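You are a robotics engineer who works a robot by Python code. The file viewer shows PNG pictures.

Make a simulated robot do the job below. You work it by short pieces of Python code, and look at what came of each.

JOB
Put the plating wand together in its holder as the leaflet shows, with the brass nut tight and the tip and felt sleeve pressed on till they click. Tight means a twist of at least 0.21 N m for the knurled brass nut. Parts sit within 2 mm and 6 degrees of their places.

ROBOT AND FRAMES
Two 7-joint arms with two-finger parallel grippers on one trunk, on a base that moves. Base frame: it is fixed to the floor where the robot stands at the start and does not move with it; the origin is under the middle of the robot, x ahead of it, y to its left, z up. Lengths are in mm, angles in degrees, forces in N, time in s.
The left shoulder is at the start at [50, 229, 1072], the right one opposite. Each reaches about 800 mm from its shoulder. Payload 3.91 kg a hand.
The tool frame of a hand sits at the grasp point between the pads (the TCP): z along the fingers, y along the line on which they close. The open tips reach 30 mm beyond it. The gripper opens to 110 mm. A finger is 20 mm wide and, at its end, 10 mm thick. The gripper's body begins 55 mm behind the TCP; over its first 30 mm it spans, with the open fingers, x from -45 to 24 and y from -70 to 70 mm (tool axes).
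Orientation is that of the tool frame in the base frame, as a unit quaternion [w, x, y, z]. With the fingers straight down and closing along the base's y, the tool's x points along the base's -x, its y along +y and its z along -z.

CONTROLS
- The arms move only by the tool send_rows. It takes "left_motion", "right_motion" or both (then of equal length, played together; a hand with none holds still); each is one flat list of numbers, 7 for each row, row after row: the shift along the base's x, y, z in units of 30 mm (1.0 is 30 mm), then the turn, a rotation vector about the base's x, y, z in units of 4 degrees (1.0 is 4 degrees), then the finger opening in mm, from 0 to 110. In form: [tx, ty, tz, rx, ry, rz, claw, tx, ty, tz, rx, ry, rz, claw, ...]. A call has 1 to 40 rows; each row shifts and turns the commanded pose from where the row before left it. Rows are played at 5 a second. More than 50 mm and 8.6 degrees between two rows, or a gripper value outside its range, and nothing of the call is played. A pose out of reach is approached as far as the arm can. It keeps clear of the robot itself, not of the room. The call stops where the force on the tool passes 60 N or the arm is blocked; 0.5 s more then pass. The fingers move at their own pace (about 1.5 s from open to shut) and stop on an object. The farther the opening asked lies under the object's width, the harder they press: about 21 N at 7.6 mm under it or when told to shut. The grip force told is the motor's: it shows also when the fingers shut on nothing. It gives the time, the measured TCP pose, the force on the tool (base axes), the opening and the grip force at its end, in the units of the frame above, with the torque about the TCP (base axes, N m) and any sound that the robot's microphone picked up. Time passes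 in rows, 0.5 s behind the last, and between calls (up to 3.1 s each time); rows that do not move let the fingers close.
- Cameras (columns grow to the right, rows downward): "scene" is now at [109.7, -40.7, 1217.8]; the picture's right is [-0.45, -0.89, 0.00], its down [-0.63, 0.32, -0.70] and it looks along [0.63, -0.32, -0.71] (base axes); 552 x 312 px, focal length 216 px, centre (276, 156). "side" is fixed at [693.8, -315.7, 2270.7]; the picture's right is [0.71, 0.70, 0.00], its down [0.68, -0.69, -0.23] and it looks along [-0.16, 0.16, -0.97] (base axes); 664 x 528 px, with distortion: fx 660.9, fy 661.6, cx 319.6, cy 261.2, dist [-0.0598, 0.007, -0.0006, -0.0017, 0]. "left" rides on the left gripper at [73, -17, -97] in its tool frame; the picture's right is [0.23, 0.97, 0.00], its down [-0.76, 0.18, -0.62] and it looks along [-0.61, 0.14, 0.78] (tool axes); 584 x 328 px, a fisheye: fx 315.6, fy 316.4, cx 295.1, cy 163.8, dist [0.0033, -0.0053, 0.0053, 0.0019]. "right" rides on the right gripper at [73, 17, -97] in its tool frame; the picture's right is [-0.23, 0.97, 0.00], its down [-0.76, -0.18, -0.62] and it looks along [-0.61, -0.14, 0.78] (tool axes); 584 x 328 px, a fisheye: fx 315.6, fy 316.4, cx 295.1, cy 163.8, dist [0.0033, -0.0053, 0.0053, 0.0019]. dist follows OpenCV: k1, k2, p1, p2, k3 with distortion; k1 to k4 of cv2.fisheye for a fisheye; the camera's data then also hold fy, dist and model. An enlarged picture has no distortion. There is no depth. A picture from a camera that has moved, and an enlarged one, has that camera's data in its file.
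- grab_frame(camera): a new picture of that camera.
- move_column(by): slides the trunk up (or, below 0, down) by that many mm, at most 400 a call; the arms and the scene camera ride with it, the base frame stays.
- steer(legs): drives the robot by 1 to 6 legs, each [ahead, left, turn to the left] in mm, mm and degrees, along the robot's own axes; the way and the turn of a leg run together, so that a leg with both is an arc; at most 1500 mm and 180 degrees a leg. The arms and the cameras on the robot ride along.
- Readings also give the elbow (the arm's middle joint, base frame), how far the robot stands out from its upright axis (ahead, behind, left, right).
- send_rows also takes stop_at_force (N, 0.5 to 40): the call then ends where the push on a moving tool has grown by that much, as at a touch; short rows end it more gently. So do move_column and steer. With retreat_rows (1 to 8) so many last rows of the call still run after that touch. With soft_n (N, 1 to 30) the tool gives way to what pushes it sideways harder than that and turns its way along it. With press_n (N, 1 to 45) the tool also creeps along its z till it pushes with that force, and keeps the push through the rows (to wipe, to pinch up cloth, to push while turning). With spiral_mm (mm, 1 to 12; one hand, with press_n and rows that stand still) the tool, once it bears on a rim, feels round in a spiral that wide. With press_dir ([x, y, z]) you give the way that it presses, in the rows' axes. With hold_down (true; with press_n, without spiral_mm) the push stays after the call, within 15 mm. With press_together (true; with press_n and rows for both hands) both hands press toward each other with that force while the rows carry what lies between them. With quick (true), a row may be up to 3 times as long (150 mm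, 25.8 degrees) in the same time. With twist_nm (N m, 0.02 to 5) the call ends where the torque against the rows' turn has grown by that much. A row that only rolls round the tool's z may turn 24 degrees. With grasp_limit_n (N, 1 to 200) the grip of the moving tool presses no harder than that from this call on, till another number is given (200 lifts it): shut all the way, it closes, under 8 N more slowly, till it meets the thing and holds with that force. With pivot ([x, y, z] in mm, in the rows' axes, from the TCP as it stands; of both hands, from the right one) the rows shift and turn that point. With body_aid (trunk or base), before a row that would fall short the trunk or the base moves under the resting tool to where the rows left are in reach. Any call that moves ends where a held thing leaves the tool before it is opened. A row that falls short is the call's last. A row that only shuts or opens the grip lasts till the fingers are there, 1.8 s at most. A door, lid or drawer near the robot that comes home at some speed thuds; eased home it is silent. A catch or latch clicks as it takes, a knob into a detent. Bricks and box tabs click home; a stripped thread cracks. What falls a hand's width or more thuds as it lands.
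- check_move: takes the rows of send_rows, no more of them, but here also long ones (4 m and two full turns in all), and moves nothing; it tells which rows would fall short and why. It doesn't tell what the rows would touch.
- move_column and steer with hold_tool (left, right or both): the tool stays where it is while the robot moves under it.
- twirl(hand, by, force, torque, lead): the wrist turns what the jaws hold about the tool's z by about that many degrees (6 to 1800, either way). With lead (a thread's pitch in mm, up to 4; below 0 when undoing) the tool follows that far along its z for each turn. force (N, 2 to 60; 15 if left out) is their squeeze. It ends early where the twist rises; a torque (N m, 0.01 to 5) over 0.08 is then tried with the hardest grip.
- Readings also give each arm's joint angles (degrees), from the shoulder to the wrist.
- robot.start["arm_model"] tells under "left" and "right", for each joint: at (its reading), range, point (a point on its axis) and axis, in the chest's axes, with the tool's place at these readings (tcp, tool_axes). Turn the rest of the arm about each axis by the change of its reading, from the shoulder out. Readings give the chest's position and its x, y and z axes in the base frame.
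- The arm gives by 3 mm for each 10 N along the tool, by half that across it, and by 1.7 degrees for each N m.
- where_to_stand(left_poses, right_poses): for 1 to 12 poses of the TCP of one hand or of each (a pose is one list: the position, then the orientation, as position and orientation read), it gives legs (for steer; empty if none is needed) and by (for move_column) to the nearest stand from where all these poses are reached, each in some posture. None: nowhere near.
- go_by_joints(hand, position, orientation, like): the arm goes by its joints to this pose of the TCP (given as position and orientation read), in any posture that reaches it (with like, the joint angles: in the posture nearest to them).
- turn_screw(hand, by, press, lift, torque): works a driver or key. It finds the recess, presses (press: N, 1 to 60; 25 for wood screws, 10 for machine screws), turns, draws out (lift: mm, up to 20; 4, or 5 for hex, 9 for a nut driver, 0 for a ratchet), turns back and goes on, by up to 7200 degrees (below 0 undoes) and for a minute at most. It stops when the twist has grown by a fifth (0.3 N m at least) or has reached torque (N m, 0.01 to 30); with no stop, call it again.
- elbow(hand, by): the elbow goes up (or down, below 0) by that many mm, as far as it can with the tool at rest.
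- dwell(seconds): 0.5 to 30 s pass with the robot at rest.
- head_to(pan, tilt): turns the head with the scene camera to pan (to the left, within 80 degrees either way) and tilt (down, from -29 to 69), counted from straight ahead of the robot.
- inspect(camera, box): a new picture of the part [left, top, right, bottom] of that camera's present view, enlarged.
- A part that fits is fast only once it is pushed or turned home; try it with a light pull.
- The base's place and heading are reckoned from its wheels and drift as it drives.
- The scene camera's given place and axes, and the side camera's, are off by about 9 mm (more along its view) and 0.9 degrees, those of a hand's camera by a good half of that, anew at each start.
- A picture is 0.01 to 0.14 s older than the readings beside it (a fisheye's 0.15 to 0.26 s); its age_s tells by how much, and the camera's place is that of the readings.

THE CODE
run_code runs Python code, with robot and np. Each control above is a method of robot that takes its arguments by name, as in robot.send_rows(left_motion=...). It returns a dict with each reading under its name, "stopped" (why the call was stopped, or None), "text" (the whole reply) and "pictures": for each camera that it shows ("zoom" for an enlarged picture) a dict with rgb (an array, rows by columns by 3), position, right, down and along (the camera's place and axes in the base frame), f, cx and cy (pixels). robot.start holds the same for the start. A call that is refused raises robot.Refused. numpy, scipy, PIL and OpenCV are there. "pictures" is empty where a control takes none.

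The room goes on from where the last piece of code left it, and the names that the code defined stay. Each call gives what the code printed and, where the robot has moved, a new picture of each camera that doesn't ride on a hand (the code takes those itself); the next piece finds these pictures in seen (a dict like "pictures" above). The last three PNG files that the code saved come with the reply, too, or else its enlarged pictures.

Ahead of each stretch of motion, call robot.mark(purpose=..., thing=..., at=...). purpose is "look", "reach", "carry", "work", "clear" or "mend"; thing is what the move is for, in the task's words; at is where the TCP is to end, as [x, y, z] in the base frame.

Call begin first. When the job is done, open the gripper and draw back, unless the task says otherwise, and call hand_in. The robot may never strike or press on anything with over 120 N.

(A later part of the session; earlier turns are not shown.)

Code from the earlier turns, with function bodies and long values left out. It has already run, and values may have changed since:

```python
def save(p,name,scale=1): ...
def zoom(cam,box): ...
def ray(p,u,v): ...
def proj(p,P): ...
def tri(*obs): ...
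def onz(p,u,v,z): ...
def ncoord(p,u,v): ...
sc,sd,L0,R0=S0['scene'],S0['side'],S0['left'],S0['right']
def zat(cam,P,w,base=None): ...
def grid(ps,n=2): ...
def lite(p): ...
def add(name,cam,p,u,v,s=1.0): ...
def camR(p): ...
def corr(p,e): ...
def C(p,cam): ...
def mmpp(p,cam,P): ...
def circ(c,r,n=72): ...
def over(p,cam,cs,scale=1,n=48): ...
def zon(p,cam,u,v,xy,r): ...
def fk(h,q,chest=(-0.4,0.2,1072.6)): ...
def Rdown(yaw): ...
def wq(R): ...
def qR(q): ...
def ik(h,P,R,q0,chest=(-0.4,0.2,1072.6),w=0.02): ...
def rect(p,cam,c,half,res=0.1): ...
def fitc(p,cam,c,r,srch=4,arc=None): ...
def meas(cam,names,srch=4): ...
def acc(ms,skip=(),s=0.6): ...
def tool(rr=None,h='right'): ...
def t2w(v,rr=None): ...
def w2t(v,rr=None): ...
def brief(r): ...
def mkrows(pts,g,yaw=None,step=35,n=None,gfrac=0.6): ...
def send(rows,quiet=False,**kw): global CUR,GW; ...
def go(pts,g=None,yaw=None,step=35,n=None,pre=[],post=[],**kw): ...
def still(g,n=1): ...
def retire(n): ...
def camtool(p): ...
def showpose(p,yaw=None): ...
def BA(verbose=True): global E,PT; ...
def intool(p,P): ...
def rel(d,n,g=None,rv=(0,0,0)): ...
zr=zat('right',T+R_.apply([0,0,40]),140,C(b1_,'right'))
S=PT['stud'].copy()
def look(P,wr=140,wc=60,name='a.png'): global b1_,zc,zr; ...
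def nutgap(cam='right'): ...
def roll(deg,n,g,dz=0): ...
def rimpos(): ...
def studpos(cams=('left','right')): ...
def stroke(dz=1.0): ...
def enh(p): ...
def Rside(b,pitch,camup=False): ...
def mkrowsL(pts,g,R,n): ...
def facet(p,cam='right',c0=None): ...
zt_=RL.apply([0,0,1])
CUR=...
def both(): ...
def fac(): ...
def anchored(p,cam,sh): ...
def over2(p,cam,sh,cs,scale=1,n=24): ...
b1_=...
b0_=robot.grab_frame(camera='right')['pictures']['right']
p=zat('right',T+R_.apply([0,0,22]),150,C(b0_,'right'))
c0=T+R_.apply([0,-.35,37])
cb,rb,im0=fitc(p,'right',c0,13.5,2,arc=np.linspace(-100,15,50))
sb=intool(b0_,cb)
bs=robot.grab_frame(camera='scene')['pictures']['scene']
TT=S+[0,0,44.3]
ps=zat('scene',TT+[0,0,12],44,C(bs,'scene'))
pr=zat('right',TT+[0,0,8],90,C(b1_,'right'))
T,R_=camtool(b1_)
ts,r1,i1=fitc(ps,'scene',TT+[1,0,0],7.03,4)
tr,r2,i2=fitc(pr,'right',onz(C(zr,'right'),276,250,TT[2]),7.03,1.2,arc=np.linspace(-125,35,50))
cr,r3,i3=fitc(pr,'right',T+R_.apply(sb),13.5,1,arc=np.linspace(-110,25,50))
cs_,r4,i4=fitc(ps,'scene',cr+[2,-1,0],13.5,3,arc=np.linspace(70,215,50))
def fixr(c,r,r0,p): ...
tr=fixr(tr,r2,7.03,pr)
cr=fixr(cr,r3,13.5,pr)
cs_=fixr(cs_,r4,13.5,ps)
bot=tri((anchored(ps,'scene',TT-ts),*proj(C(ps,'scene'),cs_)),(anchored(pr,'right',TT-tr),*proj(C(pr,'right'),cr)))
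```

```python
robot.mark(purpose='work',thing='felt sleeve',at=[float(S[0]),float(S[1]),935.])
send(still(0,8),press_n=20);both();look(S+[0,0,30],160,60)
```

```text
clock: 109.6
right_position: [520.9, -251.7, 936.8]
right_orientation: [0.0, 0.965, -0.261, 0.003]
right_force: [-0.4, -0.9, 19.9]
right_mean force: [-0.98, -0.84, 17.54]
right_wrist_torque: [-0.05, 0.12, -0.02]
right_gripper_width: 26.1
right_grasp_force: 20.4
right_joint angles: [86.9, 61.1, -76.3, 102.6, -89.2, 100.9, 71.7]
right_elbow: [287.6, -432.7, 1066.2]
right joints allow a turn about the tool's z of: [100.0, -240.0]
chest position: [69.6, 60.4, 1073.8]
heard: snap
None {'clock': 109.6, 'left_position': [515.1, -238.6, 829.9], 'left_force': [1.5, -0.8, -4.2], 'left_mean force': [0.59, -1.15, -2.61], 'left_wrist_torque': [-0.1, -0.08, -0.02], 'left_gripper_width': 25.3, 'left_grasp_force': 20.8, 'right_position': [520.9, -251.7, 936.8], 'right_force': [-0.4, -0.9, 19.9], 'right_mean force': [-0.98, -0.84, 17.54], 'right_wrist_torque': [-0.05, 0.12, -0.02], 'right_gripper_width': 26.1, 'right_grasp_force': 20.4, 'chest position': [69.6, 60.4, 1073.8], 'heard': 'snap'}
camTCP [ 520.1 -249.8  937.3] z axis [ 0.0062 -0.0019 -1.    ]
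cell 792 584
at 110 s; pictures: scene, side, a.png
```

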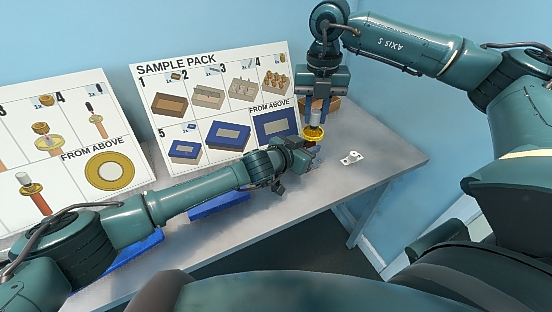

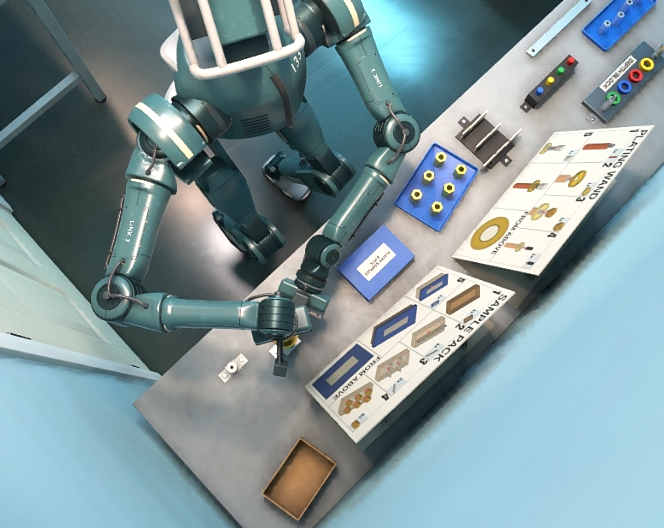

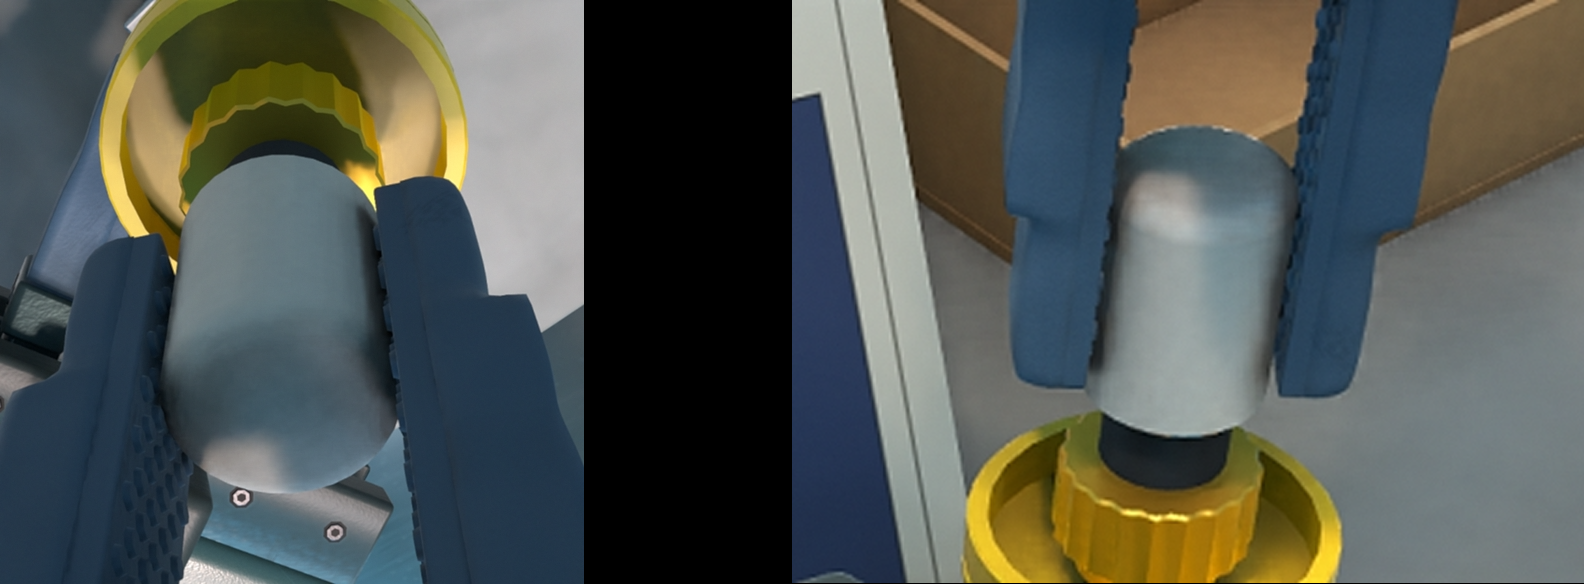

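```python
send(still(0,5),press_n=3,press_dir=[0,0,1]);both();look(S+[0,0,30],160,60)
```

```text
clock: 110.8
right_position: [520.6, -251.6, 943.0]
right_orientation: [0.0, 0.965, -0.262, 0.0]
right_force: [0.1, 0.0, 0.2]
right_mean force: [0.23, -0.13, 2.87]
right_wrist_torque: [0.01, 0.01, 0.01]
right_gripper_width: 26.1
right_grasp_force: 21.2
right_joint angles: [87.5, 60.9, -75.8, 102.2, -88.6, 102.0, 71.6]
right_elbow: [287.3, -428.4, 1070.4]
right joints allow a turn about the tool's z of: [100.0, -240.0]
chest position: [69.0, 59.8, 1071.8]
heard: pop
None {'clock': 110.8, 'left_position': [515.4, -238.8, 830.1], 'left_force': [-0.5, 0.6, -1.9], 'left_mean force': [-0.49, -0.04, -1.01], 'left_wrist_torque': [0.02, 0.01, 0.01], 'left_gripper_width': 25.3, 'left_grasp_force': 20.6, 'right_position': [520.6, -251.6, 943.0], 'right_force': [0.1, 0.0, 0.2], 'right_mean force': [0.23, -0.13, 2.87], 'right_wrist_torque': [0.01, 0.01, 0.01], 'right_gripper_width': 26.1, 'right_grasp_force': 21.2, 'chest position': [69.0, 59.8, 1071.8], 'heard': 'pop'}
camTCP [ 520.1 -250.4  943.7] z axis [-1.e-04 -1.e-04 -1.e+00]
cell 792 584
at 111 s; pictures: scene, side, a.png
```

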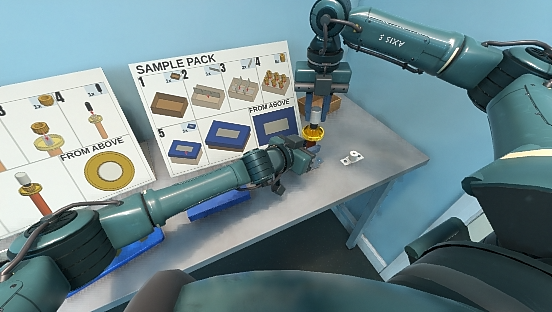

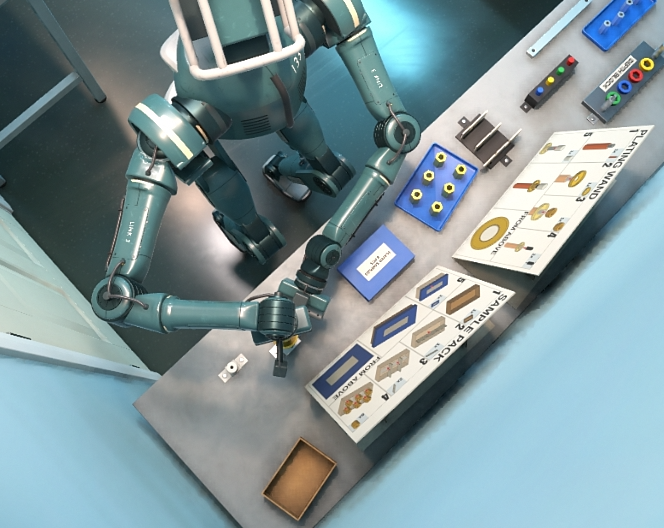

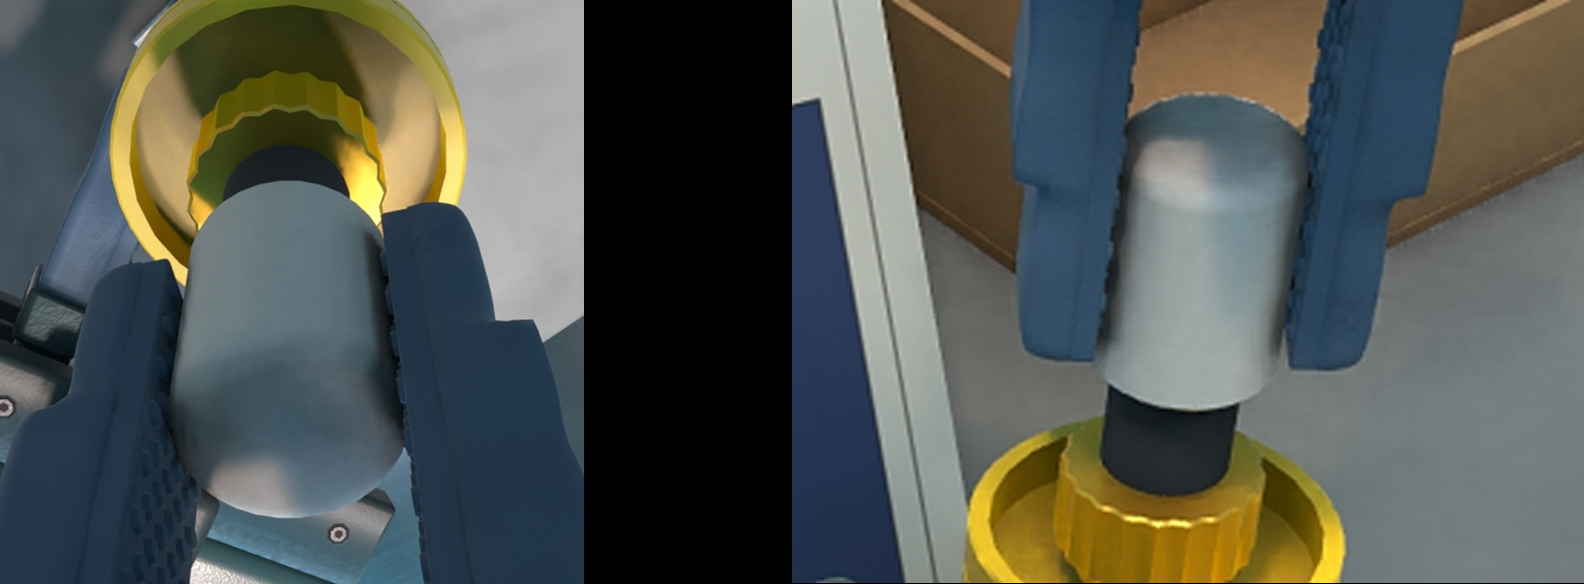

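```python
robot.mark(purpose='mend',thing='felt sleeve',at=[float(S[0]),float(S[1]),936.])
send(rel([0,0,28],3)+rel([0,0,-31],7),stop_at_force=6);both()
if CUR['right_position'][2]<945:
    send(still(0,9),press_n=22);both()
look(S+[0,0,30],160,60)
```

```text
clock: 113.7
right_position: [520.7, -252.9, 940.0]
right_orientation: [0.0, 0.965, -0.262, 0.0]
right_force: [0.9, 0.5, -0.1]
right_wrist_torque: [0.05, 0.04, 0.01]
right_gripper_width: 26.1
right_grasp_force: 21.3
right_joint angles: [86.8, 61.0, -75.4, 102.4, -89.0, 101.8, 71.6]
right_elbow: [287.0, -429.9, 1068.3]
right joints allow a turn about the tool's z of: [100.0, -240.0]
chest position: [69.0, 59.8, 1071.8]
None {'clock': 113.7, 'left_position': [515.3, -238.8, 830.1], 'left_force': [0.1, -0.2, -0.5], 'left_wrist_torque': [-0.02, -0.04, -0.02], 'left_gripper_width': 25.3, 'left_grasp_force': 21.1, 'right_position': [520.7, -252.9, 940.0], 'right_force': [0.9, 0.5, -0.1], 'right_wrist_torque': [0.05, 0.04, 0.01], 'right_gripper_width': 26.1, 'right_grasp_force': 21.3, 'chest position': [69.0, 59.8, 1071.8]}
clock: 115.6
right_position: [520.7, -251.5, 936.1]
right_orientation: [-0.001, 0.965, -0.262, 0.003]
right_force: [-2.0, 2.1, 21.3]
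right_mean force: [-1.56, 0.77, 17.75]
right_wrist_torque: [0.02, 0.13, 0.0]
right_gripper_width: 26.0
right_grasp_force: 21.0
right_joint angles: [86.2, 61.1, -75.4, 102.5, -89.4, 101.1, 71.4]
right_elbow: [286.4, -431.3, 1065.5]
right joints allow a turn about the tool's z of: [100.0, -240.0]
chest position: [69.5, 61.0, 1072.7]
heard: snap
None {'clock': 115.6, 'left_position': [515.1, -238.8, 830.0], 'left_force': [2.2, -2.7, -2.9], 'left_mean force': [1.03, -1.74, -2.31], 'left_wrist_torque': [0.0, -0.05, 0.01], 'left_gripper_width': 25.3, 'left_grasp_force': 21.0, 'right_position': [520.7, -251.5, 936.1], 'right_force': [-2.0, 2.1, 21.3], 'right_mean force': [-1.56, 0.77, 17.75], 'right_wrist_torque': [0.02, 0.13, 0.0], 'right_gripper_width': 26.0, 'right_grasp_force': 21.0, 'chest position': [69.5, 61.0, 1072.7], 'heard': 'snap'}
camTCP [ 520.9 -249.8  937.5] z axis [ 0.0075  0.0039 -1.    ]
cell 792 584
at 116 s; pictures: scene, side, a.png
```

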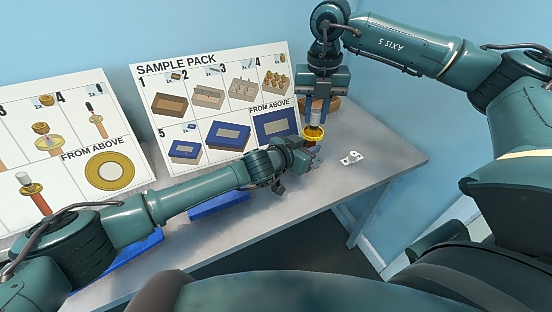

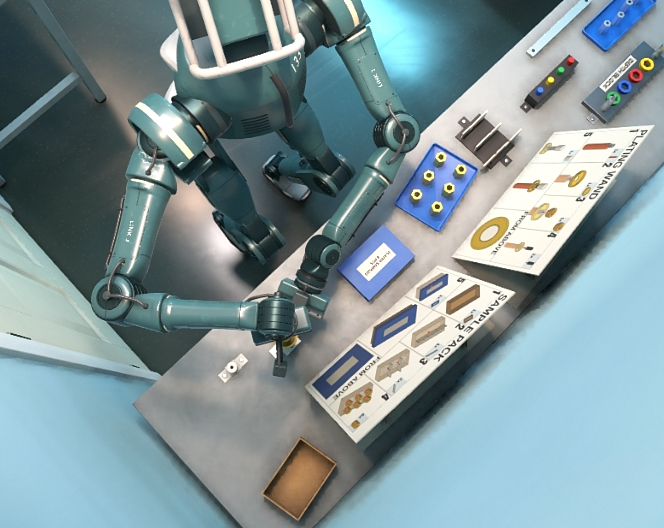

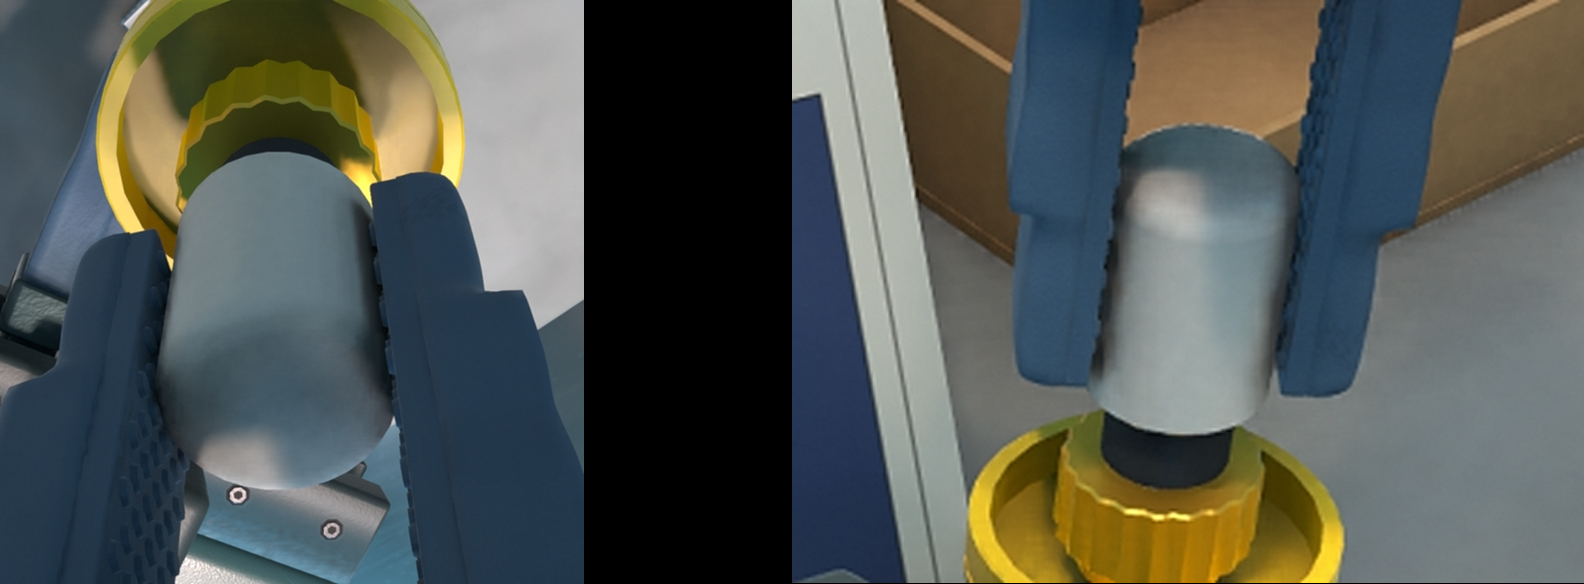

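```python
robot.mark(purpose='work',thing='felt sleeve',at=[float(S[0]),float(S[1]),938.])
dz=1.5
for k in range(8):
    send(rel([0,0,dz],1)+still(0,3),quiet=True)
    f=CUR['right_mean force'][2];print(round(dz,2),CUR['right_position'],CUR['right_force'],CUR['right_mean force'],CUR['left_mean force'],CUR.get('heard'))
    if f<-1.0 or CUR.get('heard'): break
    dz=float(np.clip((f+1.2)*0.2,0.4,3))
look(S+[0,0,30],160,60)
```

```text
1.5 [520.7, -251.6, 936.1] [-1.2, 0.6, 17.9] [-1.27, 1.1, 17.65] [1.18, -1.81, -3.04] None
3.0 [520.7, -251.7, 936.1] [-0.4, 0.5, 10.4] [-0.07, 0.8, 11.4] [0.22, -1.26, -2.69] None
2.52 [521.0, -251.5, 936.1] [-1.2, 0.3, 7.7] [0.1, 0.18, 8.43] [-0.13, -0.69, -2.39] None
1.93 [520.9, -251.9, 936.2] [0.7, 1.6, 4.2] [0.84, 0.85, 3.99] [-0.66, -0.69, -1.44] None
1.04 [520.6, -251.4, 936.1] [2.5, 0.5, 2.7] [2.14, 0.11, 2.34] [-1.56, 0.14, -1.48] None
0.71 [520.9, -251.4, 936.2] [1.9, 0.0, -0.1] [1.97, -0.04, -0.26] [-1.76, -0.34, -1.12] None
0.4 [521.0, -251.7, 936.2] [1.1, 1.1, -0.2] [1.58, 1.0, 0.52] [-1.58, -0.76, -0.81] None
0.4 [521.1, -251.7, 936.2] [1.2, 0.4, -0.7] [1.29, 0.74, -0.27] [-0.88, -0.27, -0.1] None
camTCP [ 521.4 -251.7  938.1] z axis [ 0.001   0.0016 -1.    ]
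cell 792 584
at 123 s; pictures: scene, side, a.png
```

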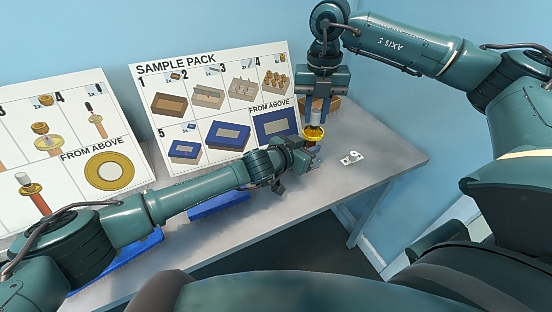

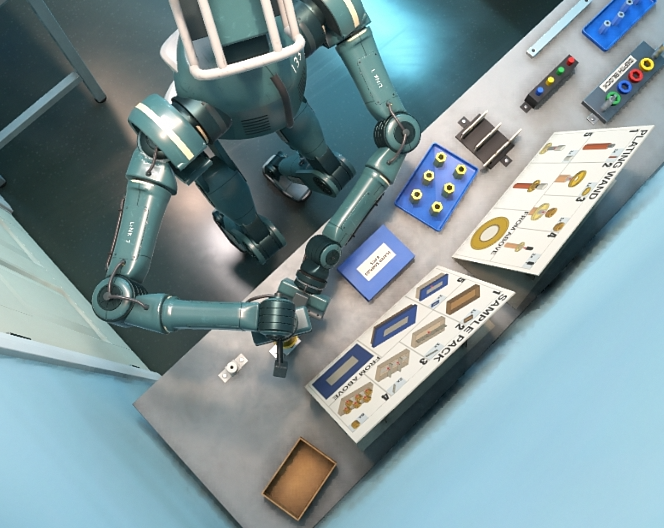

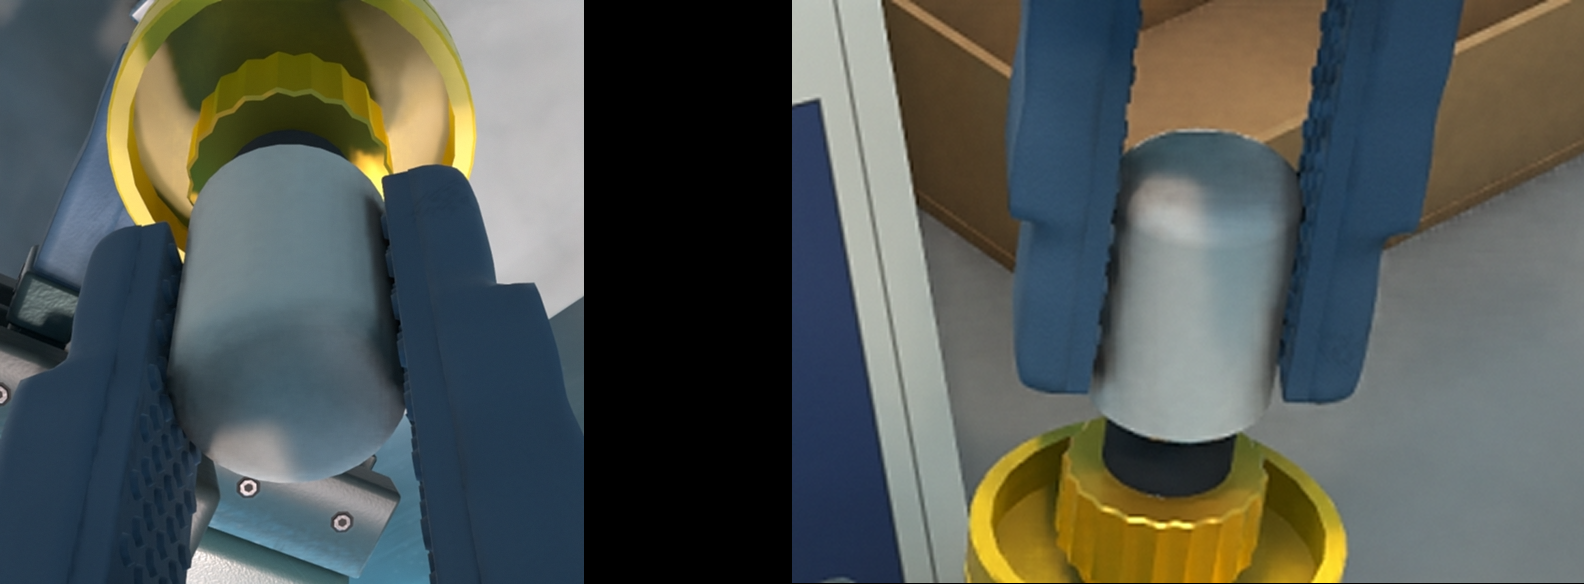

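```python
send(rel([0,0,1.0],1)+still(0,4),quiet=True);both()
look(S+[0,0,30],160,60)
```

```text
None {'clock': 123.9, 'left_position': [515.2, -239.3, 830.1], 'left_force': [-0.4, -1.0, 0.6], 'left_mean force': [-1.23, -1.33, 0.29], 'left_wrist_torque': [0.11, -0.08, 0.0], 'left_gripper_width': 25.3, 'left_grasp_force': 21.0, 'right_position': [520.8, -254.1, 937.6], 'right_force': [1.7, 2.3, -3.2], 'right_mean force': [1.49, 1.85, -2.09], 'right_wrist_torque': [0.07, -0.04, 0.0], 'right_gripper_width': 26.0, 'right_grasp_force': 21.5, 'chest position': [69.3, 60.1, 1072.2]}
camTCP [ 521.1 -251.7  938.3] z axis [ 0.0014  0.0031 -1.    ]
cell 792 584
at 124 s; pictures: scene, side, a.png
```

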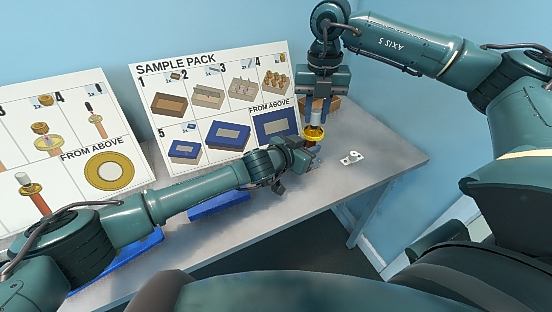

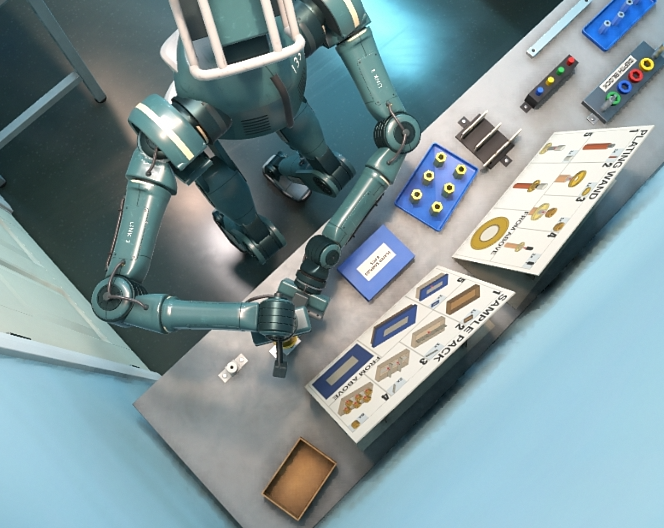

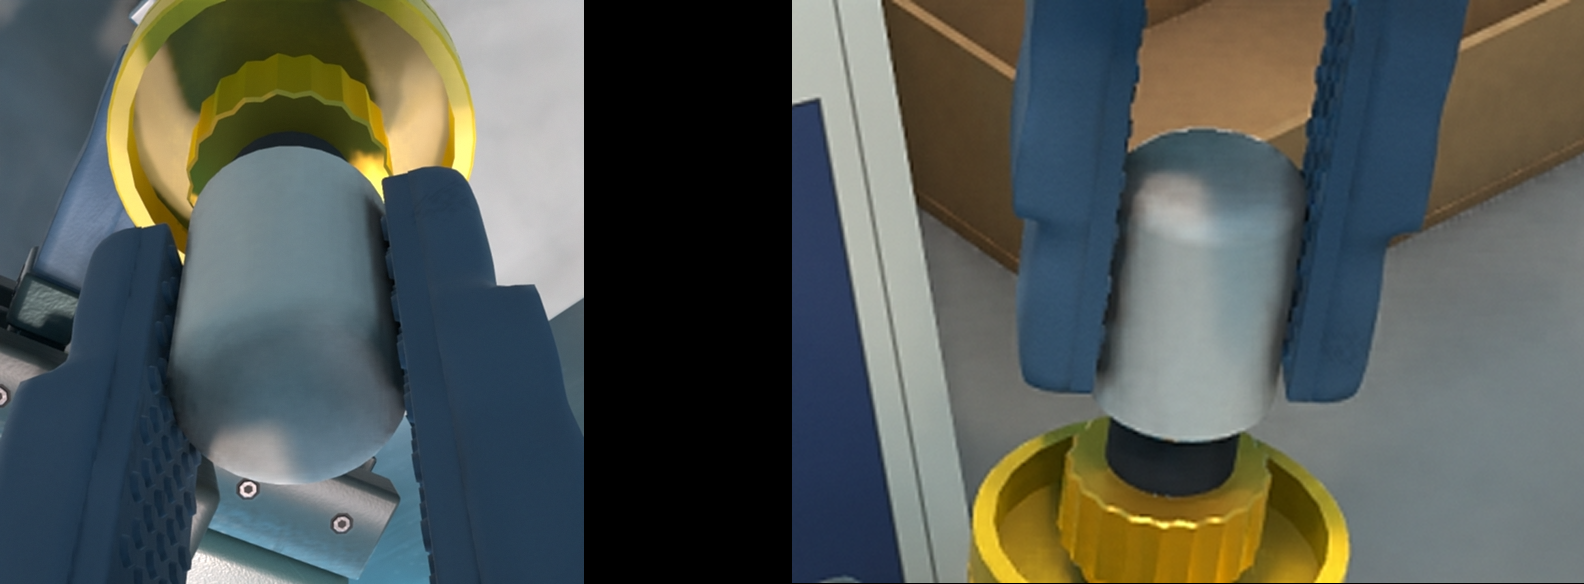

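```python
robot.mark(purpose='clear',thing='plating wand',at=[470,-330,1005])
send(rel([0,0,-0.8],1,44)+still(44,1),quiet=True);print(CUR.get('heard'),CUR['right_gripper_width'])
CUR=robot.send_rows(left_motion=still(46,1));print(CUR.get('heard'),CUR['left_gripper_width'])
pL=tool(h='left')[0];p0=tool()[0]
rowsL=mkrowsL([pL-120*zt_],46,None,7)+still(46,1)
rowsR=rel([0,0,14],1,44)+rel([0,0,22],1,44)+rel([-2,-3,20],1,44)+rel([-12,-18,10],1,44)+rel([-15,-24,2],1,44)+rel([-14,-22,0],1,44)+rel([-8,-11,0],1,44)+still(44,1)
rowsR=[float(a) for a in rowsR]
c=robot.check_move(left_motion=rowsL,right_motion=rowsR);print(c['text'])
if 'every row' in c['text']:
    CUR=robot.send_rows(left_motion=rowsL,right_motion=rowsR);both()
    bs=robot.grab_frame(camera='scene')['pictures']['scene'];bl=robot.grab_frame(camera='left')['pictures']['left']
    ps=zat('scene',S-[0,0,25],120,C(bs,'scene'));pl=zat('left',S-[0,0,20],230,C(bl,'left'));pd=zat('side',S,70,C(sd,'side'))
    cs=[(S-[0,0,13.5],28.1),(S+[0,0,13.5],13.5),(S,9.2)]
    save(grid([over(ps,'scene',cs,1.87,24)[:,200:-200],np.rot90(pl['rgb'],2),pd],3),'a.png')
```

```text
None 43.8
None 46.2
every row is in reach
None {'clock': 127.5, 'left_position': [478.8, -130.5, 869.8], 'left_force': [-0.1, -0.1, 0.1], 'left_wrist_torque': [0.02, 0.0, 0.0], 'left_gripper_width': 46.2, 'left_grasp_force': 0.1, 'right_position': [469.5, -332.2, 1005.6], 'right_force': [0.6, 0.3, -0.2], 'right_wrist_torque': [0.01, 0.0, 0.01], 'right_gripper_width': 43.8, 'right_grasp_force': 0.1, 'chest position': [69.2, 60.2, 1071.9]}
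cell 664 584
at 128 s; pictures: scene, side, a.png
```

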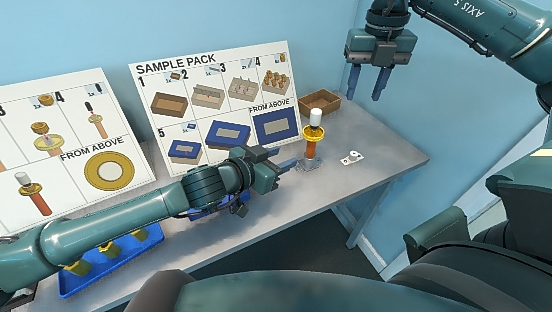

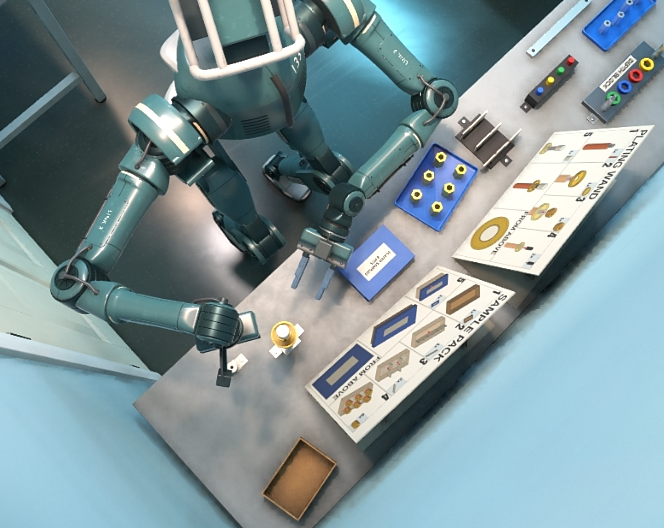

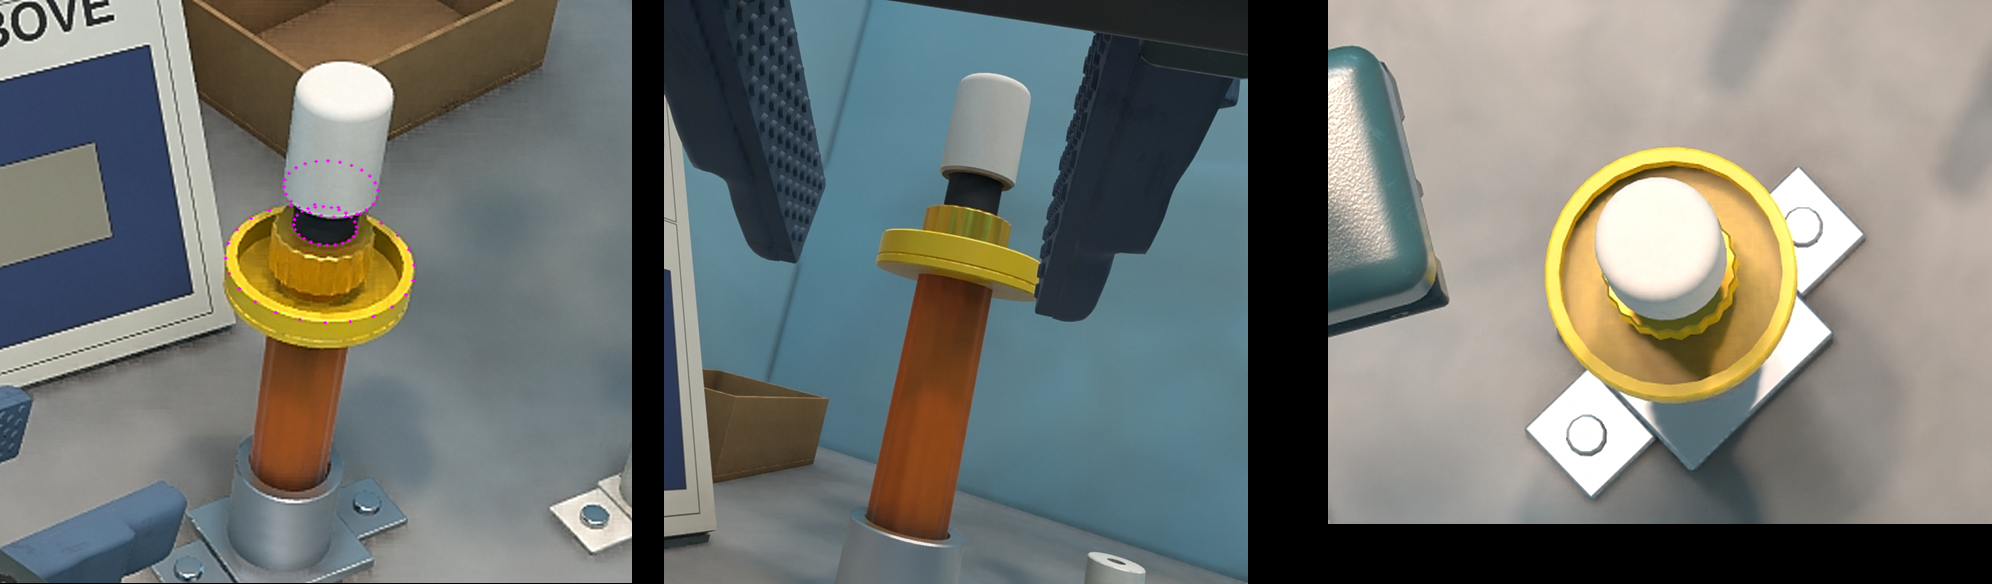

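Request:
hand_in()

```text
Handed in.
```

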